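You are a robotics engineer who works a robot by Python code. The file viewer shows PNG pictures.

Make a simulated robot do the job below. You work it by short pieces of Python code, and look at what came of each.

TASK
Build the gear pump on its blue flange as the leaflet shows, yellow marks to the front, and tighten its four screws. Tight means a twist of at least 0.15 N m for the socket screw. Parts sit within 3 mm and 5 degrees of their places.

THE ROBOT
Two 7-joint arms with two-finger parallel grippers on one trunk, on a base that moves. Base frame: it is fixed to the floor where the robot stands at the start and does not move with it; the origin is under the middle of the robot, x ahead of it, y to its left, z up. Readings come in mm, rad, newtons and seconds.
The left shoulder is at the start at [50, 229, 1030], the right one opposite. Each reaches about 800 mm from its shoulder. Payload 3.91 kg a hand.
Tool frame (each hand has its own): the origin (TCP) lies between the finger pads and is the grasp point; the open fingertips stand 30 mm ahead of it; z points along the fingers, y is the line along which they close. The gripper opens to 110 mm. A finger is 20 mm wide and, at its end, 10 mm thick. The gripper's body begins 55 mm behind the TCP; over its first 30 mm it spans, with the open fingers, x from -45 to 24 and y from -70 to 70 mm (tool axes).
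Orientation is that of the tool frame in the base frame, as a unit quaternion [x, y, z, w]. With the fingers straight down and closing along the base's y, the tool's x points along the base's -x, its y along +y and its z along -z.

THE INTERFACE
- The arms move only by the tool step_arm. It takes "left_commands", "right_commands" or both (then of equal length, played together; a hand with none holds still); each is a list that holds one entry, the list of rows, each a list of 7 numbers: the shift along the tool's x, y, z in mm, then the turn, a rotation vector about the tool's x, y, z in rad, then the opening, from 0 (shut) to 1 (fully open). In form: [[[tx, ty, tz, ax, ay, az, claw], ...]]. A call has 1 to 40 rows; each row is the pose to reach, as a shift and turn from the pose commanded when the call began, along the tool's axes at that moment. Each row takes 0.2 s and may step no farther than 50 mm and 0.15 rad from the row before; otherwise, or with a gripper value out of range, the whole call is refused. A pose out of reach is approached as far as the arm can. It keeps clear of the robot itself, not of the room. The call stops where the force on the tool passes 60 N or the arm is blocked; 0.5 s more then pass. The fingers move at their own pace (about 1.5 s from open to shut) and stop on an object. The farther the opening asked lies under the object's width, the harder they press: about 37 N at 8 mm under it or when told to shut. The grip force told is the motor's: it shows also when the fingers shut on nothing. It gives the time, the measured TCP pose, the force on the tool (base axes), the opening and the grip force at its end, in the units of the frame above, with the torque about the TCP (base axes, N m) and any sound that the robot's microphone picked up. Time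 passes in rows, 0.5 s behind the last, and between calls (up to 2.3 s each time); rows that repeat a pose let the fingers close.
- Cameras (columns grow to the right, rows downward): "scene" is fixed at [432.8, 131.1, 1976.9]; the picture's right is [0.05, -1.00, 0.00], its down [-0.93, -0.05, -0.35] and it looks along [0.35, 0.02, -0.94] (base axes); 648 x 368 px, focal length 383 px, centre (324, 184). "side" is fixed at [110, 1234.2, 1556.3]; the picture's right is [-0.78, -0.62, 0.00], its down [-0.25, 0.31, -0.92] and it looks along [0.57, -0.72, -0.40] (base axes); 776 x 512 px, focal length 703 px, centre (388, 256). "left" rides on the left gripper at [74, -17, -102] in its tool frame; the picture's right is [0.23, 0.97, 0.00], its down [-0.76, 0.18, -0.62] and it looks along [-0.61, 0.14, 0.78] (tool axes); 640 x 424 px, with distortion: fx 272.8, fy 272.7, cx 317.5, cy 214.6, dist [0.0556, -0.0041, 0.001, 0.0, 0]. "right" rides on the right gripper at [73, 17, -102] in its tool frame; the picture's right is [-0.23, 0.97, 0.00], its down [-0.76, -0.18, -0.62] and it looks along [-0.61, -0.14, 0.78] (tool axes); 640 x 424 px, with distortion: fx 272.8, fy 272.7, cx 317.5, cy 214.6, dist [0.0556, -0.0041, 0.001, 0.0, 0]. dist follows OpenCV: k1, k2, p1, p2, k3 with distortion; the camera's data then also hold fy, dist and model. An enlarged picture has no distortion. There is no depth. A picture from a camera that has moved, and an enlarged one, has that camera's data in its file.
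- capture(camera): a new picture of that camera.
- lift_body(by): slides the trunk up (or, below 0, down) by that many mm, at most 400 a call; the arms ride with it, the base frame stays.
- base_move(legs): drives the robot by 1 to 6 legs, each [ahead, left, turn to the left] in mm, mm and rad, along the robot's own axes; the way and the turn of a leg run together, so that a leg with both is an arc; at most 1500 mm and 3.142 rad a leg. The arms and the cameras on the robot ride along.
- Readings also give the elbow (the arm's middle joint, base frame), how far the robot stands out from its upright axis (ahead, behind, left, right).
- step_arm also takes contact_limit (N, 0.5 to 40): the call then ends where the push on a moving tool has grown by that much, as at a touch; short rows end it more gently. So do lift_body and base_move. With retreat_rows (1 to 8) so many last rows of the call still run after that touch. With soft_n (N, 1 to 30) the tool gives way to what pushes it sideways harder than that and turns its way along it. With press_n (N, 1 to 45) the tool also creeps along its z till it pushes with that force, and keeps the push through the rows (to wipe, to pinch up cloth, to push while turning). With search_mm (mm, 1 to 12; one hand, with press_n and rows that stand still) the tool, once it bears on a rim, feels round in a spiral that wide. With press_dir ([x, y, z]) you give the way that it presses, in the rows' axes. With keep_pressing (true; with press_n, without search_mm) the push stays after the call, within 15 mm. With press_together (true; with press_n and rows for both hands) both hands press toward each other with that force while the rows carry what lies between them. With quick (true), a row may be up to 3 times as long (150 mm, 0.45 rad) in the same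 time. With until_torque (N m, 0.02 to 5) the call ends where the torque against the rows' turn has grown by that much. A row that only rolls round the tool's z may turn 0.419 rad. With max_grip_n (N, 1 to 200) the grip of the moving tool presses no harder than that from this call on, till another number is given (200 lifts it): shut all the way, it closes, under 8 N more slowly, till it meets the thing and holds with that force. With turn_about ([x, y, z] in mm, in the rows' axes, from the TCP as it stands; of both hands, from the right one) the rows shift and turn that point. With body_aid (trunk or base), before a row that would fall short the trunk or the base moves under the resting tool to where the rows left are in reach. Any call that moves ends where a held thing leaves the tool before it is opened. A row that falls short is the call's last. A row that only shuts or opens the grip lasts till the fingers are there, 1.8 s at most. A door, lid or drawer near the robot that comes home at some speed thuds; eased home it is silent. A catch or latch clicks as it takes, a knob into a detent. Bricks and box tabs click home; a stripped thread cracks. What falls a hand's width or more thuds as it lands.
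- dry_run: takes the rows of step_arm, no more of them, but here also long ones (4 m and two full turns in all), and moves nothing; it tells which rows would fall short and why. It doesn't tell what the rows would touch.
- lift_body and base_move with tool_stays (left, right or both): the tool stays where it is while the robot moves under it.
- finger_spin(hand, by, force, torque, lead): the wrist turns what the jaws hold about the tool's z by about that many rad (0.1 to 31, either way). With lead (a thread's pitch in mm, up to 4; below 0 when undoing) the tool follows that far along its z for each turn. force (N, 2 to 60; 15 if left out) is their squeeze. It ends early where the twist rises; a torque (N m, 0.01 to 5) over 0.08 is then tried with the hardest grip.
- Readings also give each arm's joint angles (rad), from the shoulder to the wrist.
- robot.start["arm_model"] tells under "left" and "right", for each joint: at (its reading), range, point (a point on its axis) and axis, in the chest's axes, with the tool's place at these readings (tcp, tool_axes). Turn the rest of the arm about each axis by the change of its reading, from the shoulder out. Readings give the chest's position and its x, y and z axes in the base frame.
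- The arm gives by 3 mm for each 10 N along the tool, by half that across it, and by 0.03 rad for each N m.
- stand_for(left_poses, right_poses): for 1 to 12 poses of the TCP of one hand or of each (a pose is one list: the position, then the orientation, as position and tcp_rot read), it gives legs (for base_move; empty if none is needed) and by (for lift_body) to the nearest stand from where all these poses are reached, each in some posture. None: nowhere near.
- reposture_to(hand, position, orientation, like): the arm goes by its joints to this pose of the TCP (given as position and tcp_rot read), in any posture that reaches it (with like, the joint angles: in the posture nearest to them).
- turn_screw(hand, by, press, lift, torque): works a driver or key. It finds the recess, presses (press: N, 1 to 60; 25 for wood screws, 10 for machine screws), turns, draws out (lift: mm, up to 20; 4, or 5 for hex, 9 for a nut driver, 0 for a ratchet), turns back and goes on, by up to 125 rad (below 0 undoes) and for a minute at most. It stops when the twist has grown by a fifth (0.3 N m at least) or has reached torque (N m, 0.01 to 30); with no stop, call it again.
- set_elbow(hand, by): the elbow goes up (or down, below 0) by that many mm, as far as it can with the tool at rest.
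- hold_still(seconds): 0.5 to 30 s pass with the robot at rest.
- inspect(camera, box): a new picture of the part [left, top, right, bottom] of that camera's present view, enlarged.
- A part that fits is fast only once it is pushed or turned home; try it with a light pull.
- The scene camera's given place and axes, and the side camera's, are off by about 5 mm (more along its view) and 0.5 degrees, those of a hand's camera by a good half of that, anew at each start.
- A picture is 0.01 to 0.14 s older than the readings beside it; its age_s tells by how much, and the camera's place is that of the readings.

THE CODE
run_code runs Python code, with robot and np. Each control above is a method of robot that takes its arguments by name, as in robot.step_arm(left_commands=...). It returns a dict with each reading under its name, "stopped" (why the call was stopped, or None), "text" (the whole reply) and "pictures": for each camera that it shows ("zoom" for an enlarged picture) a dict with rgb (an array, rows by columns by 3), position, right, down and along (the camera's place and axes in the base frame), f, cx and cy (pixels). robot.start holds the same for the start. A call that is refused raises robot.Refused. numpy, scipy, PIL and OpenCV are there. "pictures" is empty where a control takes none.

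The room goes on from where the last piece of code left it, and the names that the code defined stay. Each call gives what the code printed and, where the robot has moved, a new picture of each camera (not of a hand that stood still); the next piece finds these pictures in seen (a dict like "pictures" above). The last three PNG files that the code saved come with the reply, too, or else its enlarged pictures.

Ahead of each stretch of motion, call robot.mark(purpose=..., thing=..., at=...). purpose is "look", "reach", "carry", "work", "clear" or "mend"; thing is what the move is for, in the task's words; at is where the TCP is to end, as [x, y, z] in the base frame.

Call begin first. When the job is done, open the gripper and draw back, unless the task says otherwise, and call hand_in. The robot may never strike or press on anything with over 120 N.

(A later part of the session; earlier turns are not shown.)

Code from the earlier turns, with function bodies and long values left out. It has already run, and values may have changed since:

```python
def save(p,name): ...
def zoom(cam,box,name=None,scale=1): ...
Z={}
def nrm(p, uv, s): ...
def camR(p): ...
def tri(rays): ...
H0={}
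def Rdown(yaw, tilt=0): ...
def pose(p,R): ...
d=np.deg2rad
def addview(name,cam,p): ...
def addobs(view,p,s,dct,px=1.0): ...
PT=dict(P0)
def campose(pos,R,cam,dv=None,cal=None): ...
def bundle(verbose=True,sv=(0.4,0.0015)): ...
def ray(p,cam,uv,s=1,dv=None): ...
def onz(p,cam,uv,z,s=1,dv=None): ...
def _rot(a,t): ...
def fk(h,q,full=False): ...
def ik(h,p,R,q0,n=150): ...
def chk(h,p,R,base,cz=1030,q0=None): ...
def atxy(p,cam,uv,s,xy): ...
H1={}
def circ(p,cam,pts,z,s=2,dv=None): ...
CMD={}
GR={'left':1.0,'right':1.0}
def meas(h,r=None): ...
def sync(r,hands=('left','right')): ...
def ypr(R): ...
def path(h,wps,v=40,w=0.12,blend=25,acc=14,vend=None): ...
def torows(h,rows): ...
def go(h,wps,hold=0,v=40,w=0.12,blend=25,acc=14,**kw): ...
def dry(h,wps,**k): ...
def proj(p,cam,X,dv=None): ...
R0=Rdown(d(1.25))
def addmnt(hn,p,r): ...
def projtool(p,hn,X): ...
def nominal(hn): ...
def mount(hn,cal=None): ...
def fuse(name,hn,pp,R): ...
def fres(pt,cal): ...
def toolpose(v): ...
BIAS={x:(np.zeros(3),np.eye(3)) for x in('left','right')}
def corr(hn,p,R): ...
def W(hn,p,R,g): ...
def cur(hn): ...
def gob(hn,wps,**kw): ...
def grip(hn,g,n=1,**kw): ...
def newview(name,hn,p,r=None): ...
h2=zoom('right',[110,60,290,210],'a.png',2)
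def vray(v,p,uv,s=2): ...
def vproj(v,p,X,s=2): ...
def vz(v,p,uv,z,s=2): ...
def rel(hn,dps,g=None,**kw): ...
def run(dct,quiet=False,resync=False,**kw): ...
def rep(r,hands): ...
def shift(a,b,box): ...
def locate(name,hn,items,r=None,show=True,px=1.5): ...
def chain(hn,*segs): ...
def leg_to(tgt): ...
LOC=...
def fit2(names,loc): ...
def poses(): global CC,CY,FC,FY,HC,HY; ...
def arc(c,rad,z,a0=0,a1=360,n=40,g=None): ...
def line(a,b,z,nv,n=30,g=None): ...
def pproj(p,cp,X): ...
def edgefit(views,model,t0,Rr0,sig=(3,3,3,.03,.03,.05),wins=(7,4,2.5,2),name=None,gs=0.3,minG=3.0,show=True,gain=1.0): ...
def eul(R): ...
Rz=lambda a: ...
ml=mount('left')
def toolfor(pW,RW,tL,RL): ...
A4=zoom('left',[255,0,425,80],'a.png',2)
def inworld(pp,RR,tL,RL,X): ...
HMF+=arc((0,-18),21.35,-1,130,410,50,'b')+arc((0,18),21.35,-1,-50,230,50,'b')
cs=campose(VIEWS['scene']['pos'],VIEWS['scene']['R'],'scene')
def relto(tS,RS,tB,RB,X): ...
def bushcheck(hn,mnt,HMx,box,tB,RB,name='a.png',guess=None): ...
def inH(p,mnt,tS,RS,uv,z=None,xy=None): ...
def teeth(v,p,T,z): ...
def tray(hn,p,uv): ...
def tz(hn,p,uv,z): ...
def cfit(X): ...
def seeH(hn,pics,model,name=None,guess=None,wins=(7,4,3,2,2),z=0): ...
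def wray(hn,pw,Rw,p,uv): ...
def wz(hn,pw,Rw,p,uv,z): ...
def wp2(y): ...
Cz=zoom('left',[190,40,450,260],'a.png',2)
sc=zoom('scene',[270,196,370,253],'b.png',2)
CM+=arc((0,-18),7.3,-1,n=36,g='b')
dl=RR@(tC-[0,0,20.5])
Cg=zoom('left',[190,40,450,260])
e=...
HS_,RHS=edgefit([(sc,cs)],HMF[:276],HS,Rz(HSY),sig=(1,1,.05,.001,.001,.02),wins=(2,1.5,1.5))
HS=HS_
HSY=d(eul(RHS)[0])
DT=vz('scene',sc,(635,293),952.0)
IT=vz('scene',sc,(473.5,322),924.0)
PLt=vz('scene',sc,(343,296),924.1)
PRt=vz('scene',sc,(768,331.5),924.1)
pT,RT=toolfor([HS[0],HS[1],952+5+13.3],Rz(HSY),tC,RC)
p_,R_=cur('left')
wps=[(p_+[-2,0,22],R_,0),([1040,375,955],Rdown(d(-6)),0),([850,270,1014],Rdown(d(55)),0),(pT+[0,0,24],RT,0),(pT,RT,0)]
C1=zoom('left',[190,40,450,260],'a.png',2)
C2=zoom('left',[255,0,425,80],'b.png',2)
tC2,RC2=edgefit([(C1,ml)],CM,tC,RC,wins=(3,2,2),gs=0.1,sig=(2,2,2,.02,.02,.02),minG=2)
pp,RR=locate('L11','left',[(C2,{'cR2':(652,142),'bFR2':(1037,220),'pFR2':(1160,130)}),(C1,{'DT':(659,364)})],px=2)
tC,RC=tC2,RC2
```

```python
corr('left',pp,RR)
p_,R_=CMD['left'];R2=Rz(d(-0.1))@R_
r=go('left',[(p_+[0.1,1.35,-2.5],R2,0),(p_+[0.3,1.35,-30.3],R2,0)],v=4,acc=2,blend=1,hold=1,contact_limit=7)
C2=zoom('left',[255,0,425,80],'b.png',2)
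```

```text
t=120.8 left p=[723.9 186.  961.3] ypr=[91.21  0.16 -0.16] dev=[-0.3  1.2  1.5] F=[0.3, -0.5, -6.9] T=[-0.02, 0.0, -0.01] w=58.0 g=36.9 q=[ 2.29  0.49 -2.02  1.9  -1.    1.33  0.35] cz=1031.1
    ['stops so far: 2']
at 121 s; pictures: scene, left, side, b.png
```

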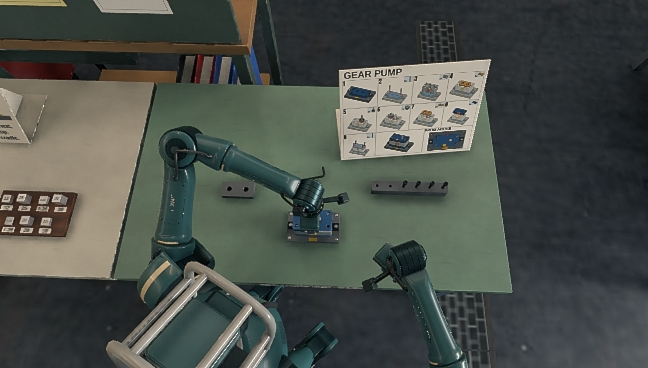

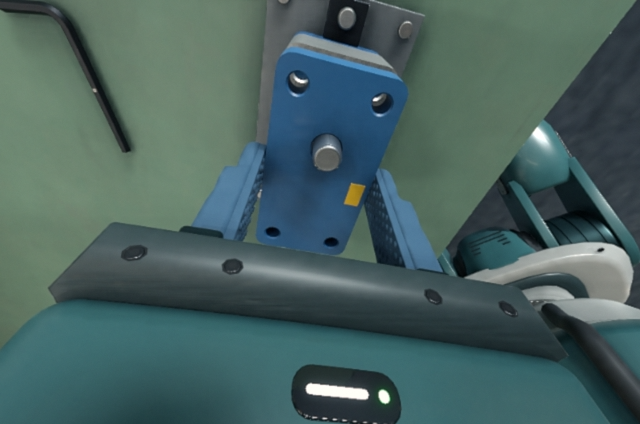

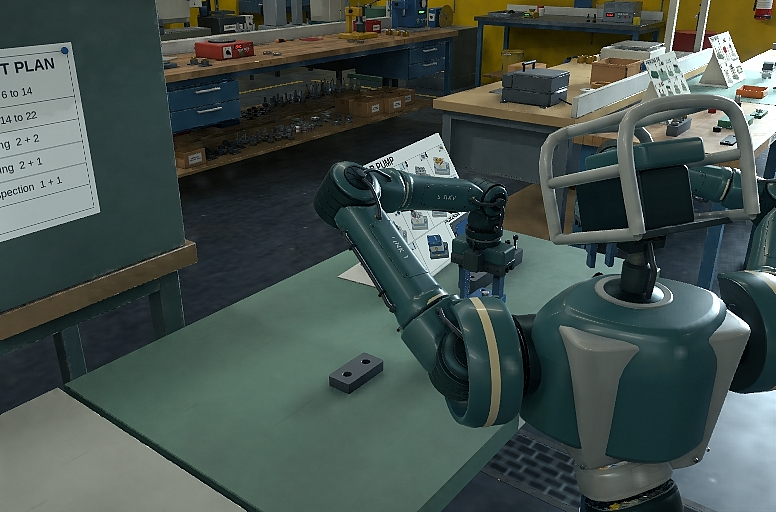

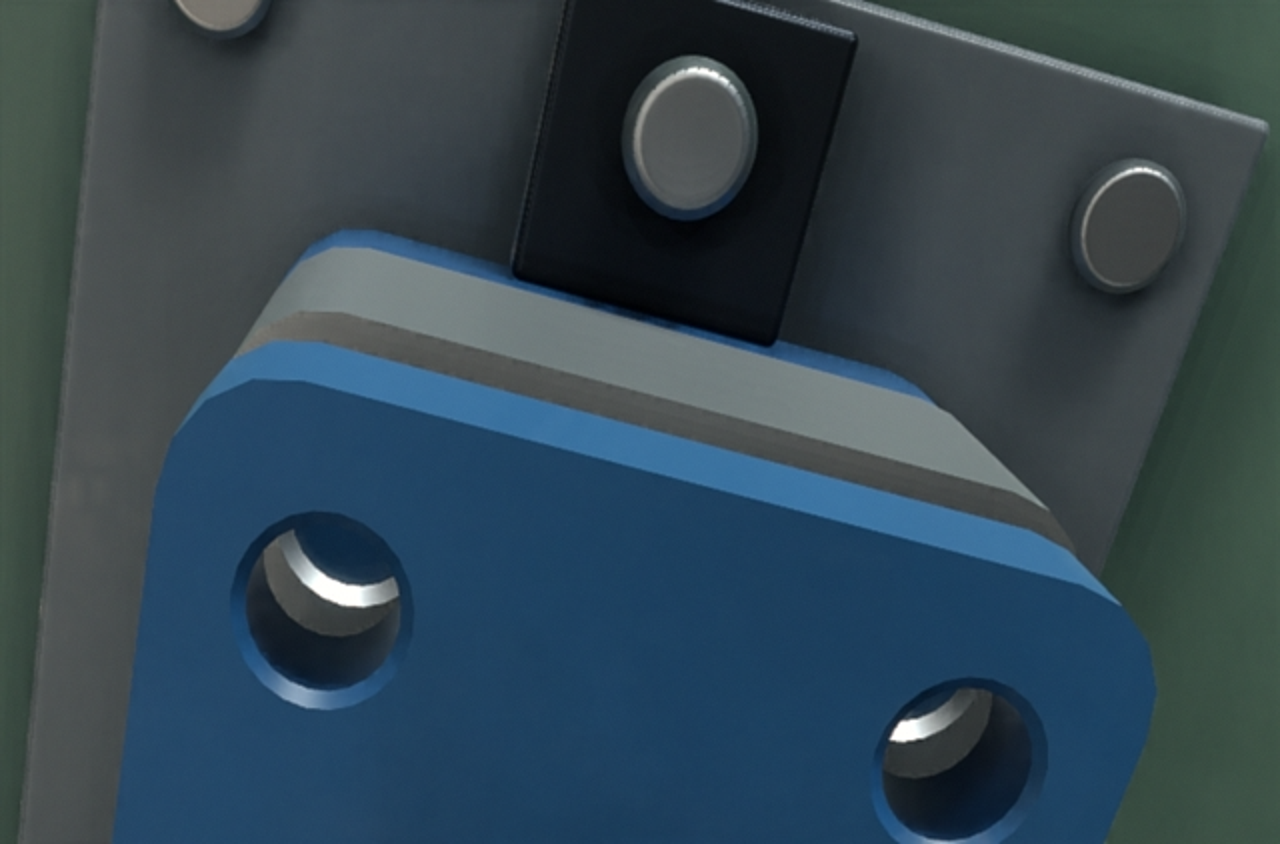

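```python
pp,RR=locate('L12','left',[(C2,{'cR2':(689,137),'bFR2':(1129,226),'pFR2':(1270,123)})],px=2)
e=inworld(pp,RR,tC,RC,(0,0,-13.3))-HS;print(e,eul(RR@RC))
corr('left',pp,RR)
if np.linalg.norm(e[:2])<1.3:
    r=rel('left',[[-e[0]*0.7,-e[1]*0.7,-1.5],[-e[0]*0.7,-e[1]*0.7,-e[2]-4.5]],v=2.5,acc=2,blend=0.5,hold=1,contact_limit=14)
    C2=zoom('left',[255,0,425,80],'b.png',2)
```

```text
L12 tool [724.45 185.63 961.19] [91.28  0.12 -0.16] dv [-0.02 -0.18  0.01] [-0.    0.   -0.01] res px {'cR2': [0.3, -0.5], 'bFR2': [-0.4, 1.2], 'pFR2': [0.1, -0.8]}
[ 0.586  0.545 11.151] [ 1.16 -0.04 -0.11]
t=123.0 left p=[724.3 185.  952.1] ypr=[91.21  0.24 -0.08] dev=[ 0.3 -0.3  0. ] F=[-0.1, -0.1, -4.8] T=[-0.03, 0.01, -0.02] w=58.0 g=37.0 q=[ 2.27  0.48 -2.03  1.91 -1.01  1.31  0.36] cz=1031.5
    ['stops so far: 2', "stopped in row 8 (left hand): the force on the tool changed by as much as was asked; the commanded pose now lies on the row's line, as far along as the tool got"]
at 123 s; pictures: scene, left, side, b.png
```

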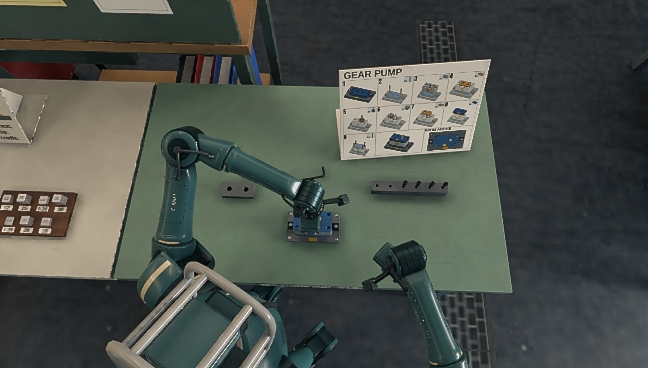

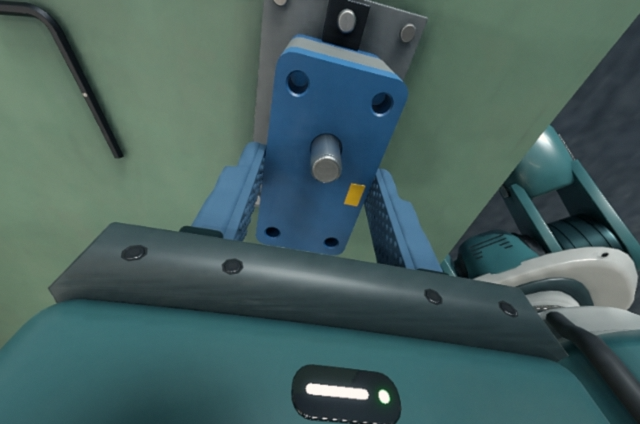

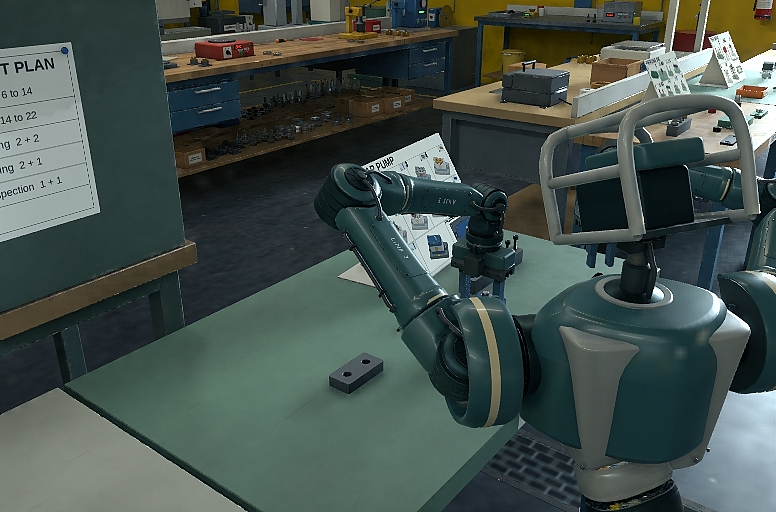

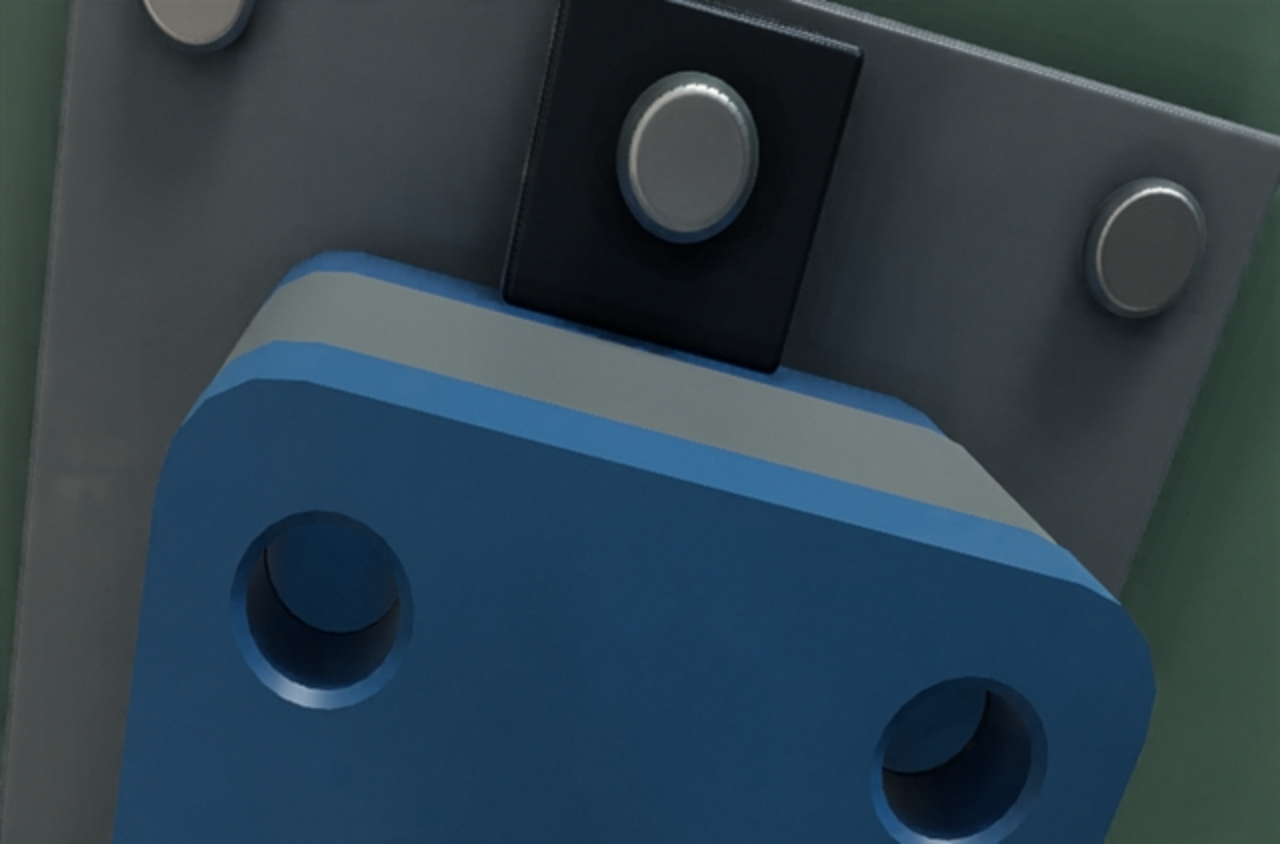

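```python
robot.mark(purpose='work',thing='blue cover',at=[724,185,950.5])
r=rel('left',[[0,0,-5]],v=2,acc=2,hold=2)
C2=zoom('left',[255,0,440,85],'b.png',2)
C1=zoom('left',[190,40,450,260],'a.png',2)
tC2,RC2=edgefit([(C1,ml)],CM[:-36],tC,RC,wins=(3,2,2),gs=0.1,sig=(2,2,2,.02,.02,.02),minG=2);print(tC2,eul(RC.T@RC2))
```

```text
t=124.0 left p=[724.4 185.  952. ] ypr=[91.21  0.24 -0.08] dev=[ 0.4 -0.3  4.9] F=[0.2, 1.9, 7.9] T=[0.11, 0.1, -0.04] w=58.0 g=37.1 q=[ 2.27  0.48 -2.02  1.91 -1.02  1.31  0.36] cz=1031.7
    ['stops so far: 2']
edges 226 median px 0.02 inl 0.97 {'l': -0.02, 's': -0.03, 'w': -0.03}
[ 0.868 -0.135 20.315] [ 0.01 -0.08  0.12]
at 124 s; pictures: scene, side, b.png, a.png
```

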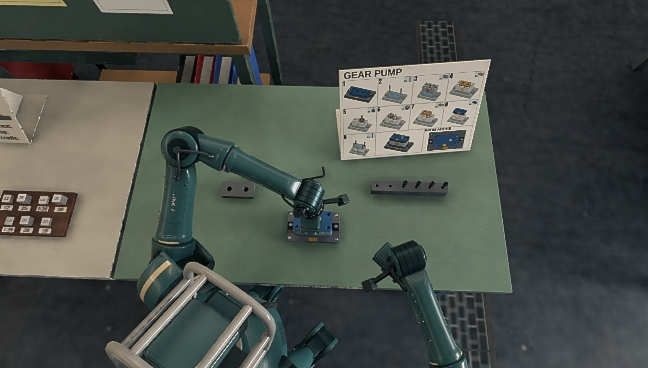

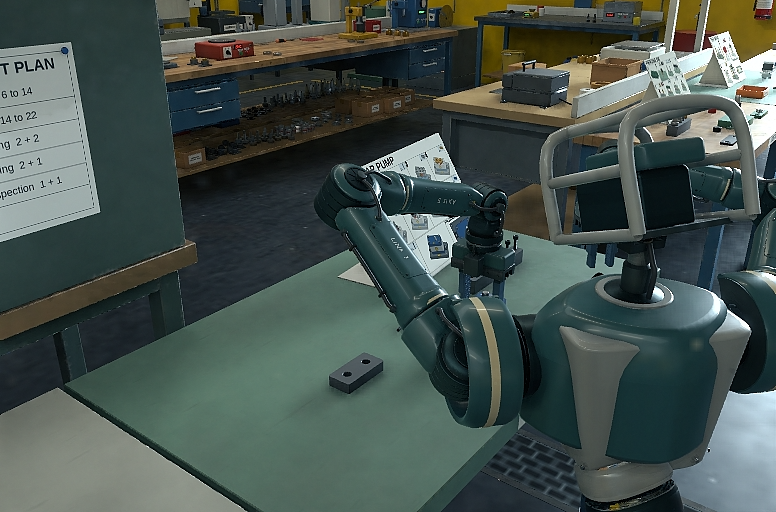

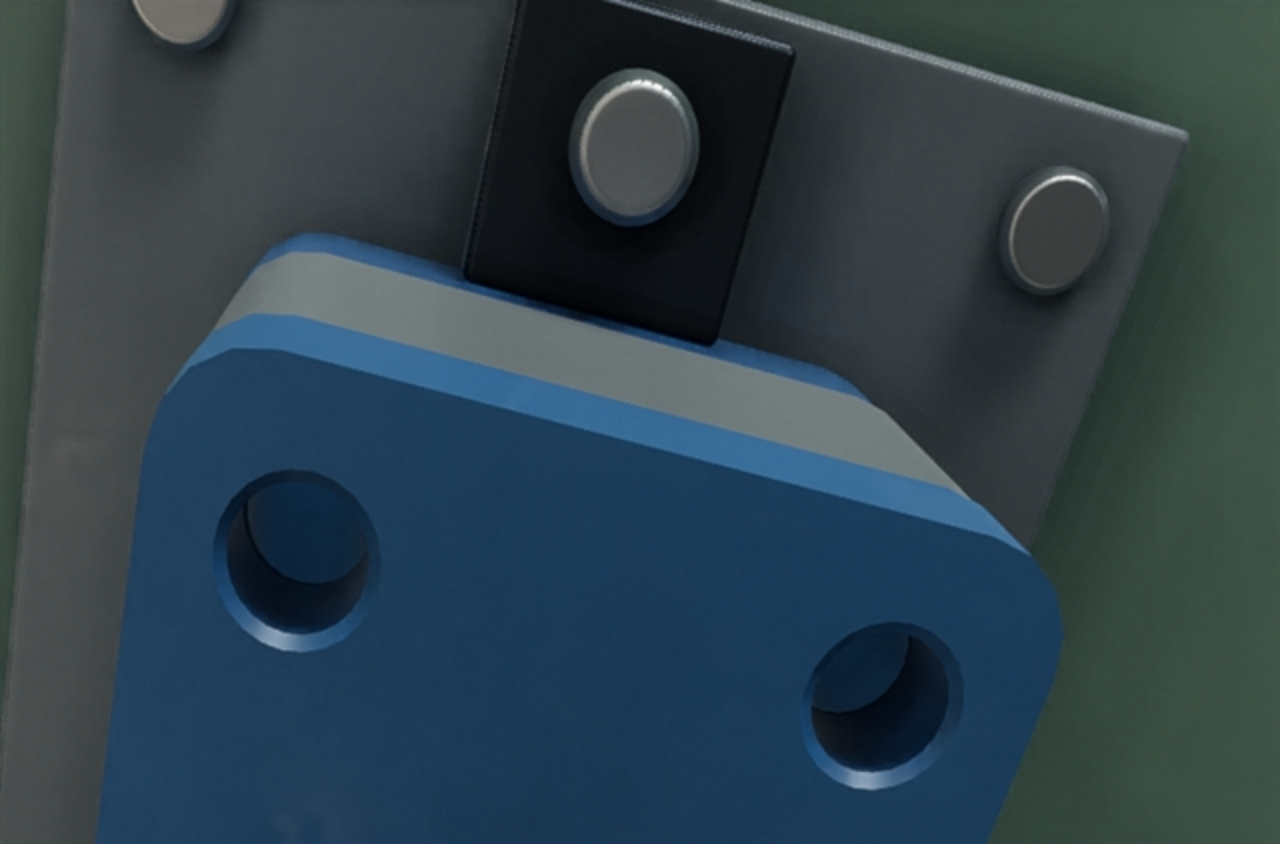

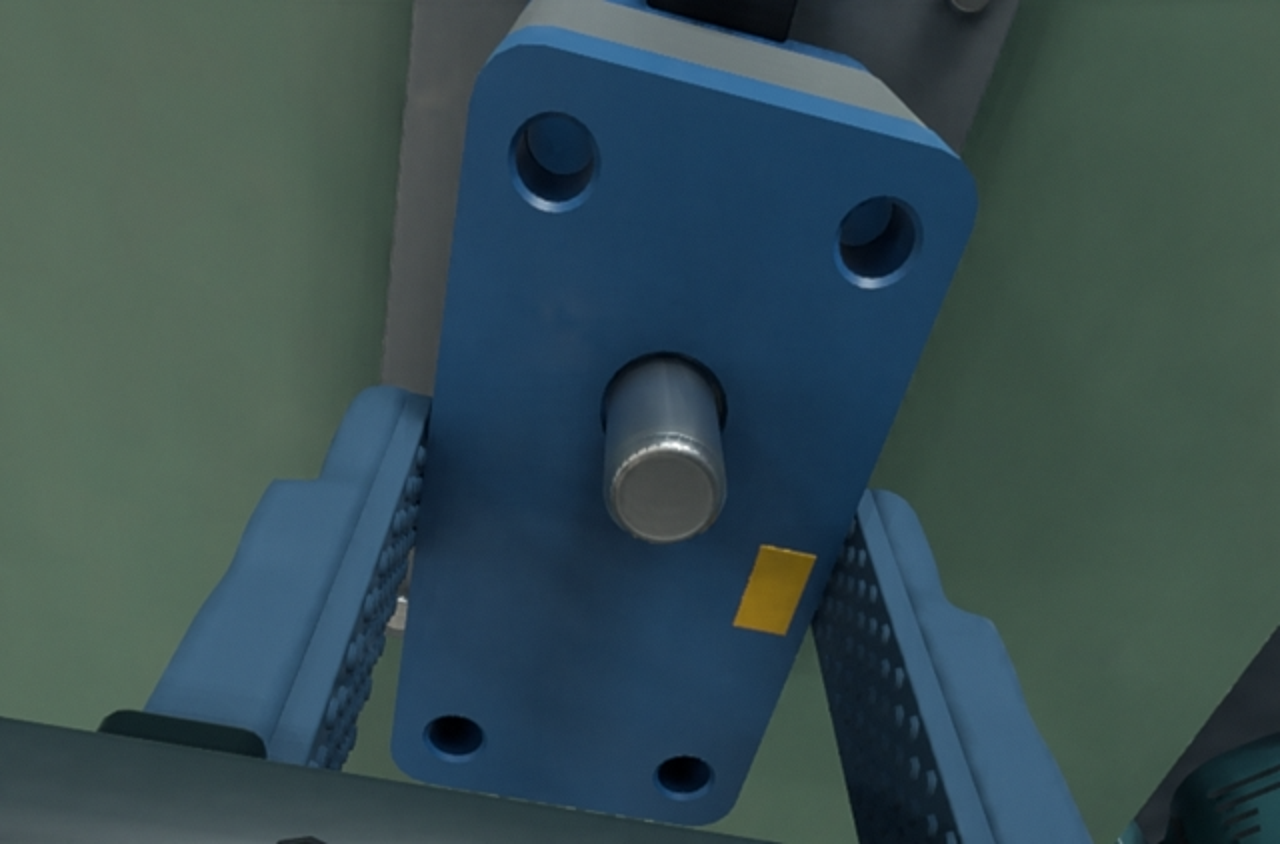

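```python
robot.mark(purpose='clear',thing='blue cover',at=[915,290,1110])
p_,R_=CMD['left']
r=run({'left':[(p_+[0,0,3],R_,0),(p_+[0,0,3],R_,0.66)]},quiet=True)
p_,R_=cur('left')
wps=[(p_+[0,0,55],R_,0.7),([915,290,1110],Rdown(d(60)),0.8)]
dry('left',[W('left',*x) for x in wps],blend=16)
r=gob('left',wps,blend=16)
sc=zoom('scene',[270,196,370,253],'a.png',2)
lg=leg_to((345,80,0));print(lg)
robot.mark(purpose='reach',thing='first screw',at=[859.5,-82.6,943.6])
r=robot.base_move(legs=[lg]);sync(r)
for x in BIAS: BIAS[x]=(np.zeros(3),np.eye(3))
rep(r,['left','right']);print(r['chest position'],r['chest axes'],r['stopped'])
sd=zoom('side',[420,270,550,356],'b.png',1.6)
Rk=zoom('right',[200,70,440,200],'c.png',2)
```

```text
10 every row is in reach
t=127.1 left p=[ 914.6  290.4 1108.6] ypr=[60.16  0.31 -0.08] dev=[-0.4  0.4 -1.4] F=[-0.5, 0.3, 0.0] T=[0.0, 0.01, -0.02] w=86.8 g=0.0 q=[ 2.35  0.76 -1.91  1.34 -1.08  1.9  -0.82] cz=1029.9
    ['stops so far: 2']
[81.796740734371, -285.6449804289264, 0.7022158254024246]
t=130.4 left p=[ 817.   367.8 1108.4] ypr=[99.73  0.32  0.03] dev=[0. 0. 0.] F=[0.2, 0.0, 0.5] T=[0.01, 0.04, -0.01] w=86.8 g=0.1 q=[ 2.35  0.76 -1.91  1.34 -1.08  1.9  -0.82] cz=1031.5
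t=130.4 right p=[ 760.8  -89.5 1010.6] ypr=[-2.29  0.11 -0.12] dev=[0. 0. 0.] F=[-0.2, 0.4, -0.2] T=[-0.02, -0.02, 0.01] w=27.8 g=0.0 q=[ 2.02  0.72 -1.6   1.79 -1.18  1.76 -2.  ] cz=1031.5
    ['stops so far: 2']
[343.5, 78.8, 1031.5] [[0.9999, -0.0124, -0.0002], [0.0124, 0.9999, -0.0001], [0.0002, 0.0001, 1.0]] None
at 130 s; pictures: scene, right, left, side, a.png, b.png, c.png
```

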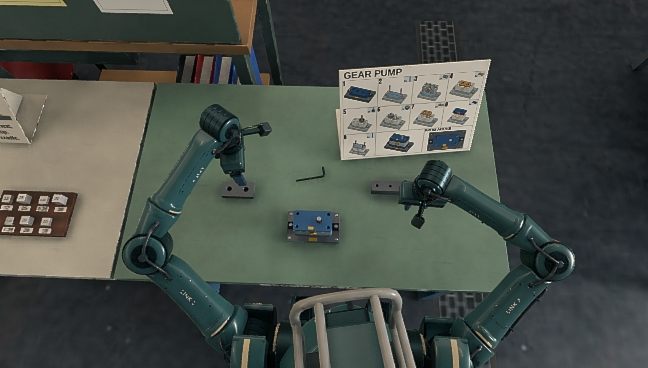

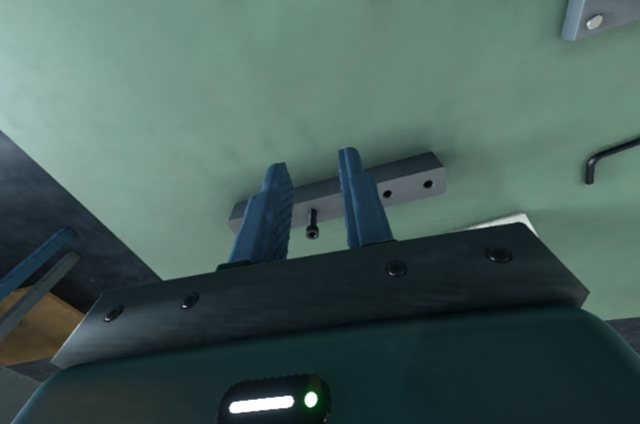

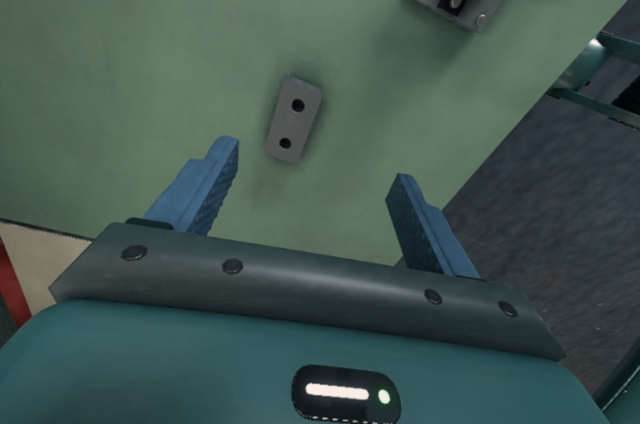

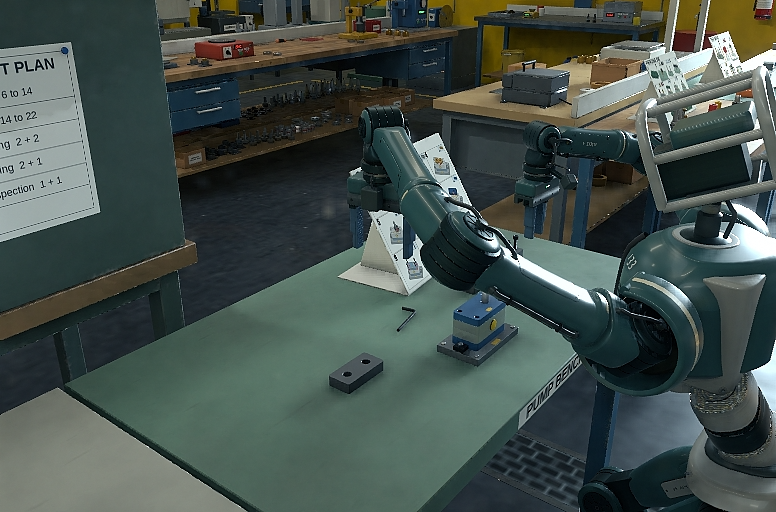

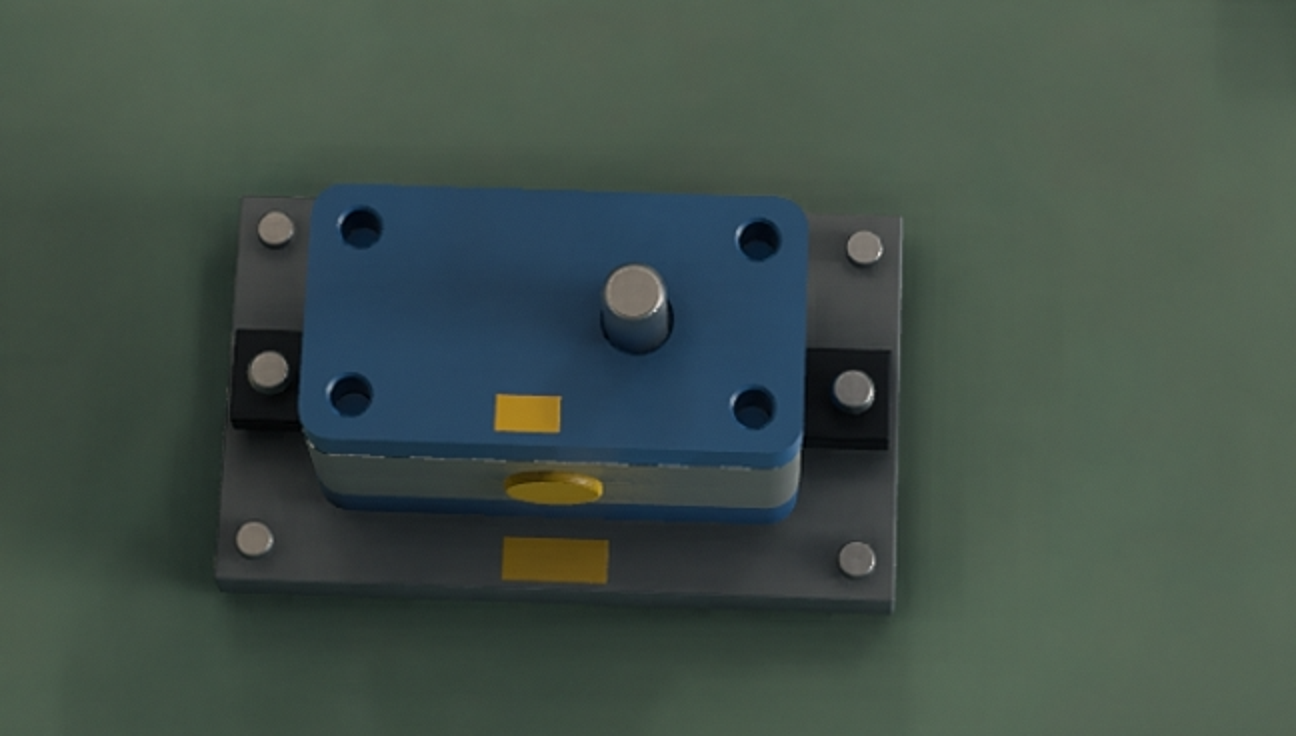

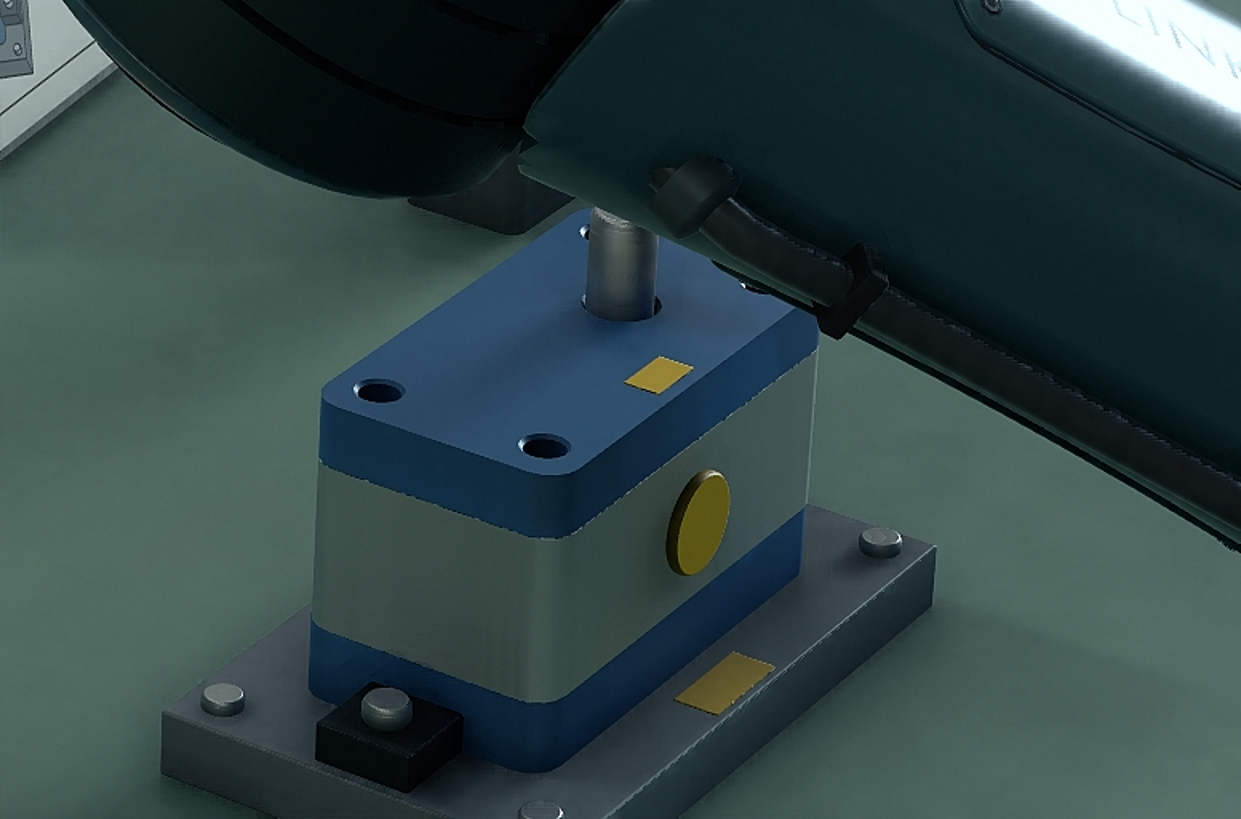

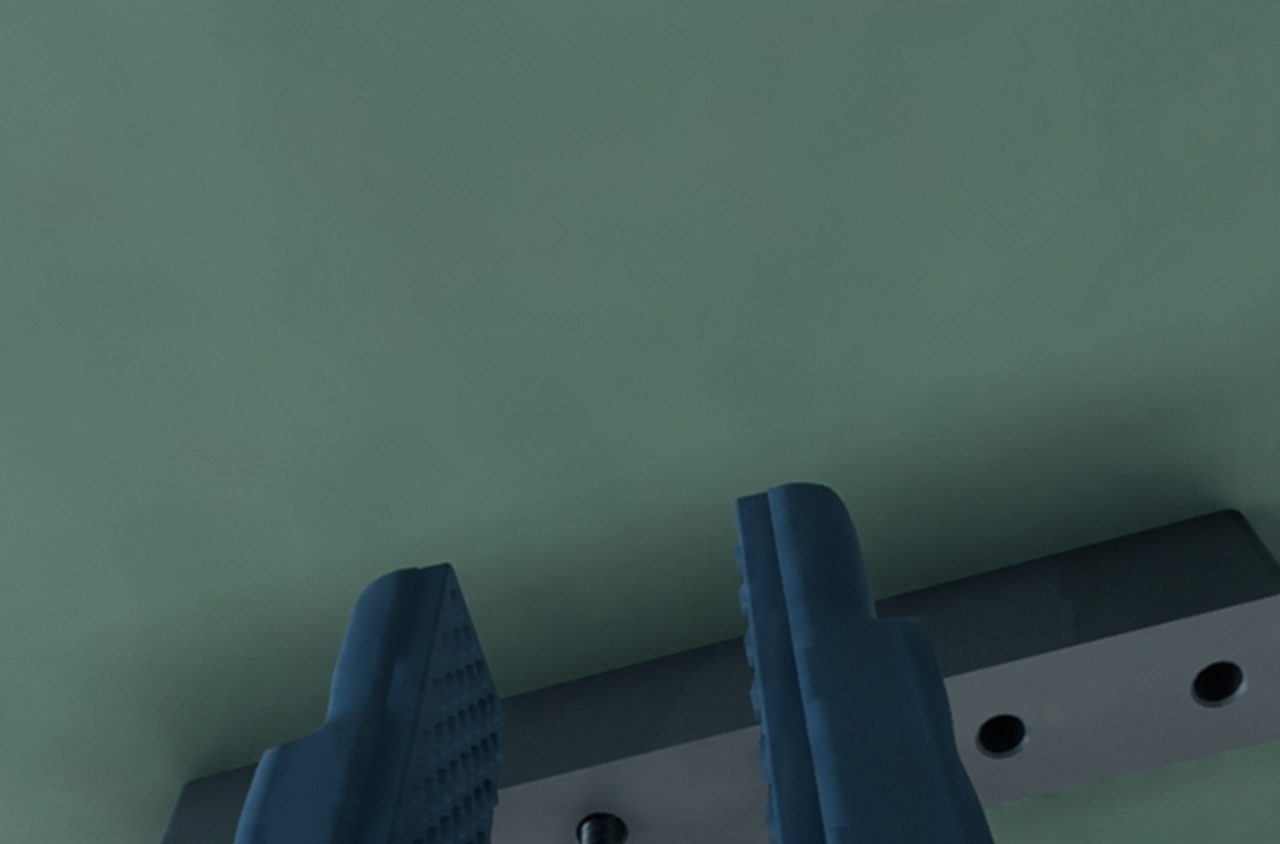

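```python
for k,a,b in [('BL',(359.5,227),(379.5,390)),('FL',(350,394.5),(544.5,445))]:
    x,e=tri([vray('scene',sc,a),vray('side',sd,b,1.6)]);print(k,x,e,(Rz(-FY)@(x-FC)).round(2))
CMF=CM[:-36]+line((-20,55),(20,55),0,(0,1),30,'l')
CS,RCS=edgefit([(sc,cs)],CMF,np.r_[HS[:2],930.4],Rz(HSY),sig=(1,1,.05,.001,.001,.02),wins=(2,1.5,1.5),minG=2);print(CS,eul(RCS));CSY=d(eul(RCS)[0])
for k in ['s1','s2','s3','s4']: print(k,PT[k])
s1=PT['s1']
robot.mark(purpose='reach',thing='first screw',at=[float(s1[0]),float(s1[1]),943.6])
r=gob('right',[([s1[0]-6,s1[1],975],R0,0.23),([s1[0],s1[1],960],R0,0.22),([s1[0],s1[1],943.8],R0,0.22)],blend=6,hold=1)
Sg=zoom('right',[210,115,410,235],'a.png',2)
```

```text
BL [742.189 228.369 931.23 ] [np.float64(0.05990712861874877), np.float64(0.05990712861883912)] [18.86 43.61 50.86]
FL [704.251 227.442 931.191] [np.float64(0.15998470766551015), np.float64(0.15998470766565367)] [-19.09  43.42  50.83]
edges 276 median px 0.25 inl 0.96 {'l': 0.16, 's': 0.18, 'w': 0.07}
[724.307 183.833 930.403] [ 1.18 -0.01  0.01]
s1 [859.156 -82.614 919.698]
s2 [ 859.881 -122.482  919.708]
s3 [ 860.773 -162.419  919.713]
s4 [ 861.615 -202.364  919.705]
t=132.0 right p=[859.  -83.4 945.4] ypr=[1.15 0.11 0.  ] dev=[-0.2 -0.8  1.6] F=[0.6, 1.0, 0.1] T=[-0.02, 0.01, 0.0] w=24.8 g=0.1 q=[ 1.86  0.56 -1.68  1.44 -1.34  1.65 -2.29] cz=1031.9
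    ['stops so far: 2']
at 132 s; pictures: scene, right, side, a.png
```

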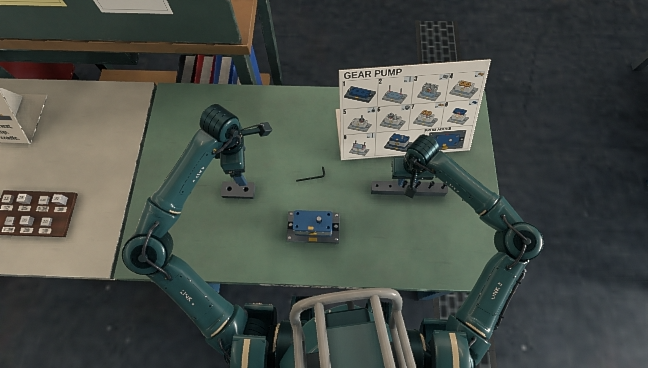

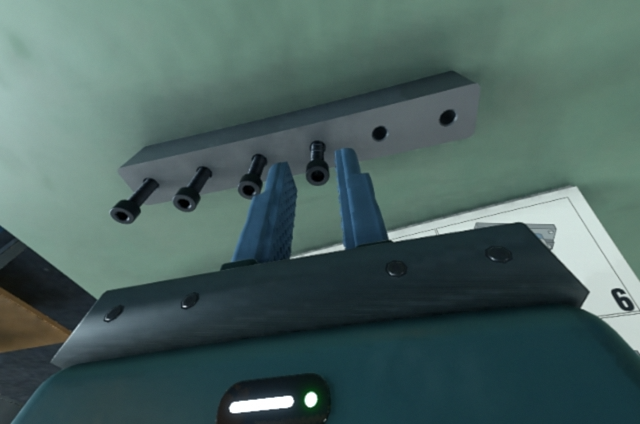

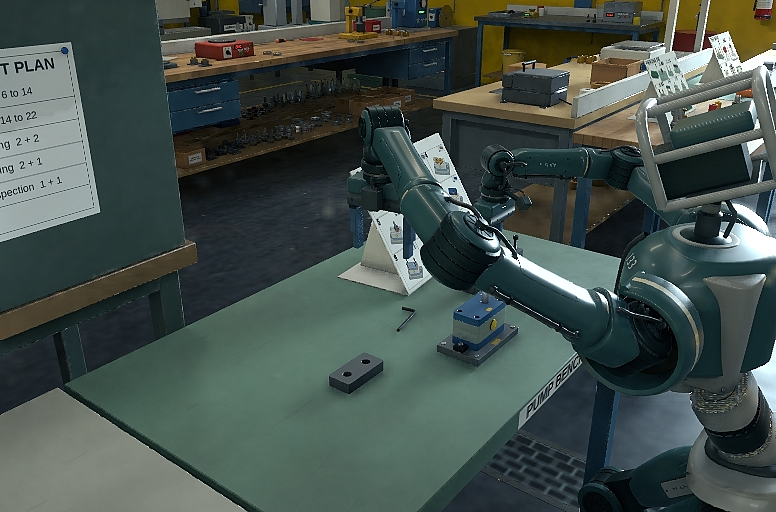

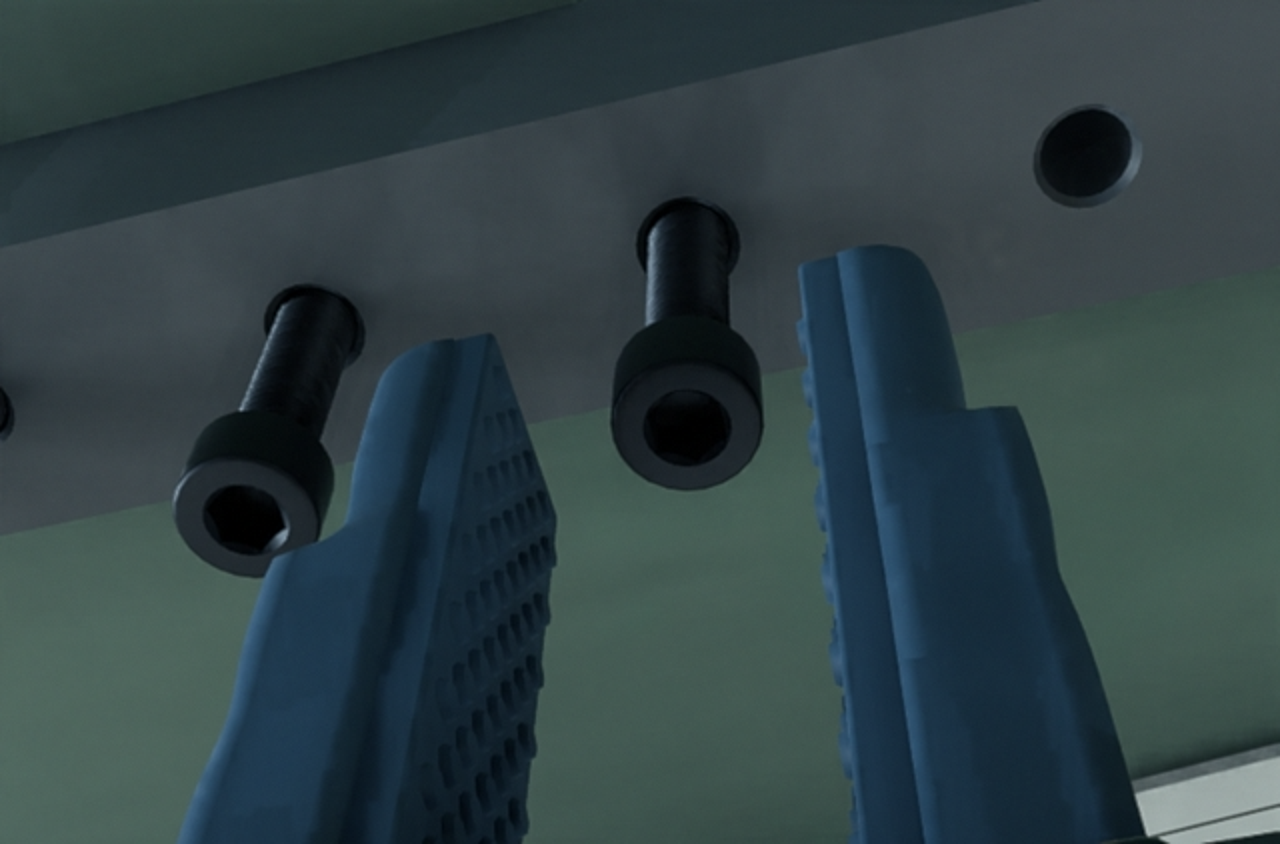

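```python
pp,RR=locate('R8','right',[(Sg,{'s1':(687.5,427),'s2':(246,519),'rh2':(1087,156)})])
print(pp, ypr(RR))
print({k:np.round(v,1) for k,v in PT.items() if k[0] in 'sfr'})
print(CMD['right'],BIAS['right'],GR)
```

```text
R8 tool [859.15 -84.17 944.74] [ 1.11  0.11 -0.03] dv [ 0.04  0.01 -0.6 ] [-0.03  0.   -0.  ] res px {'s1': [1.2, 0.2], 's2': [0.1, -0.3], 'rh2': [-1.4, -0.1]}
[859.145 -84.167 944.744] [ 1.105  0.109 -0.029]
{'fBL': array([742.3, 228.7, 880.4]), 'fPL': array([728.4, 231.4, 880.4]), 'fFL': array([704.3, 228.1, 880.4]), 'fL': array([723.7, 202.5, 880.4]), 'fR': array([724.4, 166.4, 880.4]), 'fBR': array([744.1, 140.8, 880.4]), 'fPR': array([725.1, 137.4, 880.4]), 'fFR': array([706.1, 140. , 880.4]), 's1': array([859.2, -82.6, 919.7]), 's2': array([ 859.9, -122.5,  919.7]), 's3': array([ 860.8, -162.4,  919.7]), 's4': array([ 861.6, -202.4,  919.7]), 'rh1': array([857.6,  -3.1, 883.3]), 'rh2': array([858.4, -43.1, 883.5])}
(array([859.156, -82.614, 943.8  ]), array([[-1.   , -0.022,  0.   ],
       [-0.022,  1.   ,  0.   ],
       [ 0.   ,  0.   , -1.   ]])) (array([0., 0., 0.]), array([[1., 0., 0.],
       [0., 1., 0.],
       [0., 0., 1.]])) {'left': np.float64(0.8), 'right': np.float64(0.22)}
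at 132 s; pictures: none, as the robot has not moved
```

```python
print(tz('right',Sg,(687.5,427),25.0))
corr('right',pp,RR)
tgt=np.array([859.16,-82.61,943.9])
robot.mark(purpose='reach',thing='first screw',at=tgt.tolist())
r=gob('right',[(tgt,Rdown(d(1.25)),0.22)],hold=0); rep(r,['right'])
Sg2=zoom('right',[210,115,410,235],'Sg2.png')
```

```text
[-0.018  1.481 25.   ]
t=132.5 right p=[858.8 -80.9 944.7] ypr=[1.15 0.   0.  ] dev=[-0.4  1.7  0.8] F=[-0.1, 0.4, 0.7] T=[-0.01, -0.01, -0.01] w=24.8 g=0.1 q=[ 1.86  0.55 -1.67  1.44 -1.34  1.65 -2.29] cz=1031.9
    ['stops so far: 2']
t=132.5 right p=[858.8 -80.9 944.7] ypr=[1.15 0.   0.  ] dev=[-0.4  1.7  0.8] F=[-0.1, 0.4, 0.7] T=[-0.01, -0.01, -0.01] w=24.8 g=0.1 q=[ 1.86  0.55 -1.67  1.44 -1.34  1.65 -2.29] cz=1031.9
    ['stops so far: 2']
at 133 s; pictures: scene, side, Sg2.png
```

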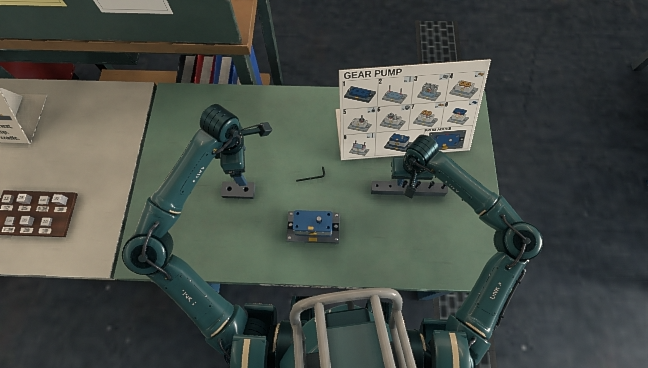

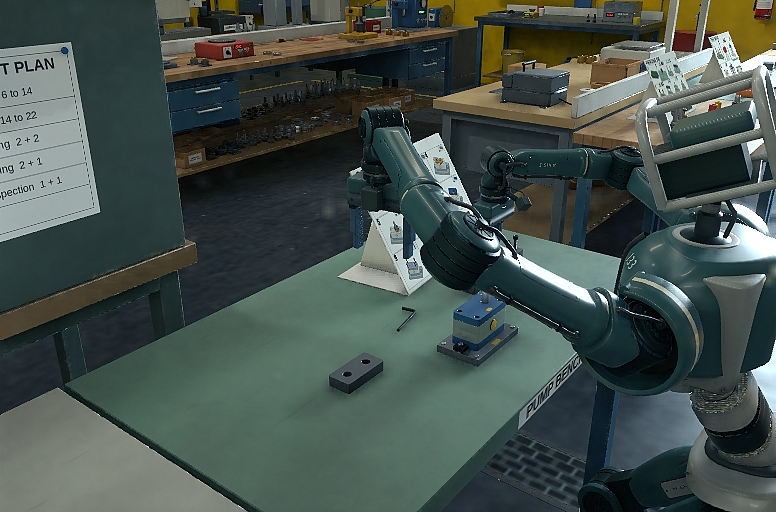

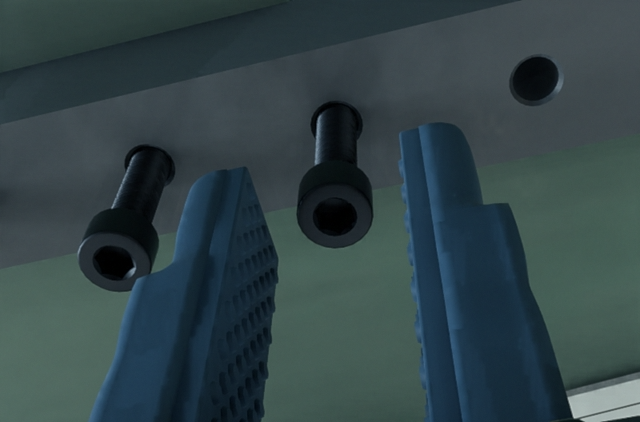

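```python
Sg2=zoom('right',[210,115,410,235],'Sg2.png',2)
```

```text
at 133 s; pictures: Sg2.png
```

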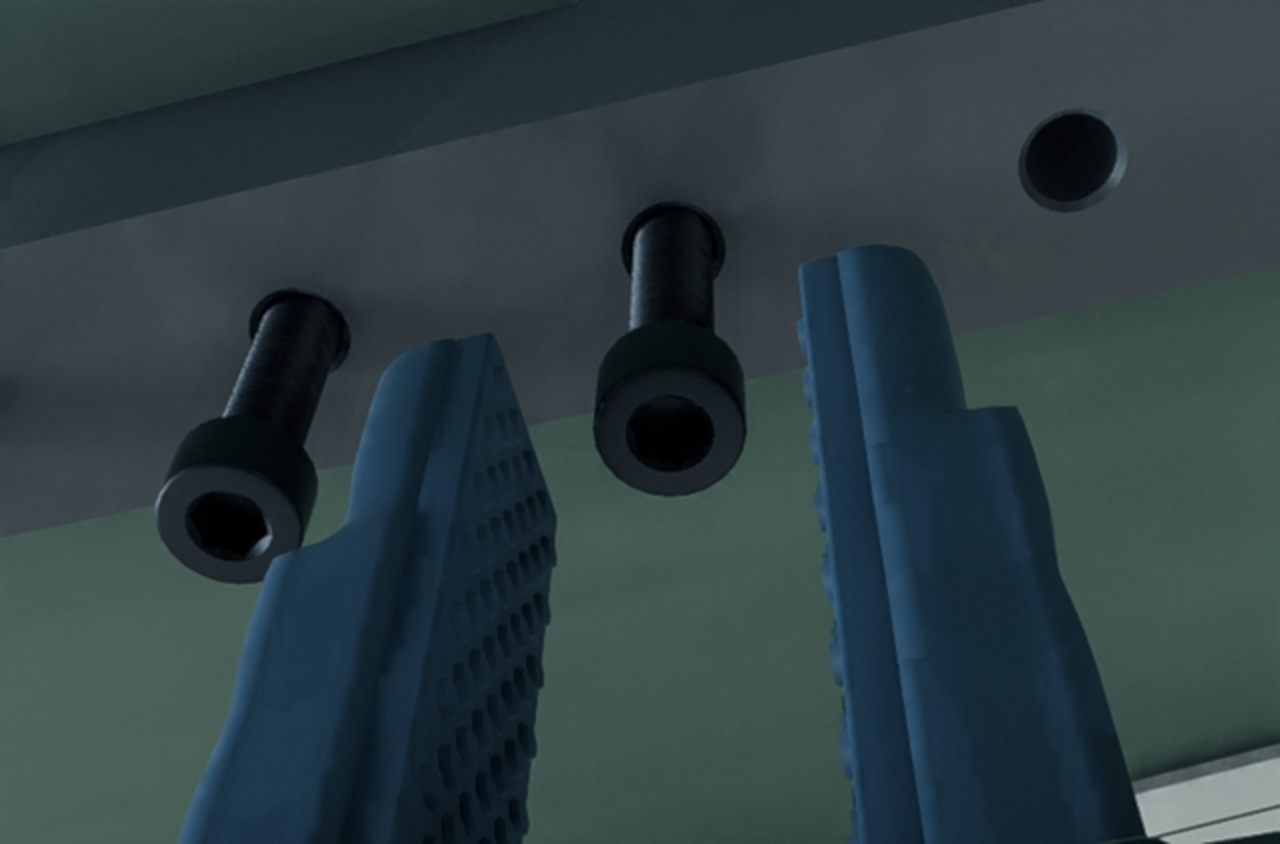

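```python
pp,RR=locate('R9','right',[(Sg2,{'s1':(670,431),'s2':(229,524),'rh2':(1073,160)})])
hp=tz('right',Sg2,(670,431),pp[2]-919.7); print(hp)
if np.hypot(hp[0],hp[1])<0.7:
    corr('right',pp,RR)
    r=grip('right',0.0)
    Sg3=zoom('right',[210,115,410,235],'Sg3.png',2)
```

```text
R9 tool [859.16 -82.63 944.44] [ 1.08  0.05 -0.12] dv [-0.01 -0.32 -0.84] [-0.04  0.01 -0.  ] res px {'s1': [1.2, 1.0], 's2': [0.3, -0.9], 'rh2': [-1.8, -0.5]}
[ 0.097 -0.007 24.737]
t=133.3 right p=[858.7 -80.9 944.6] ypr=[1.15 0.11 0.  ] dev=[-0.5  1.7  0.2] F=[0.5, 0.3, -1.1] T=[0.0, 0.0, -0.01] w=11.3 g=37.1 q=[ 1.86  0.55 -1.67  1.44 -1.34  1.65 -2.29] cz=1031.9
    ['stops so far: 2']
at 133 s; pictures: scene, right, side, Sg3.png
```

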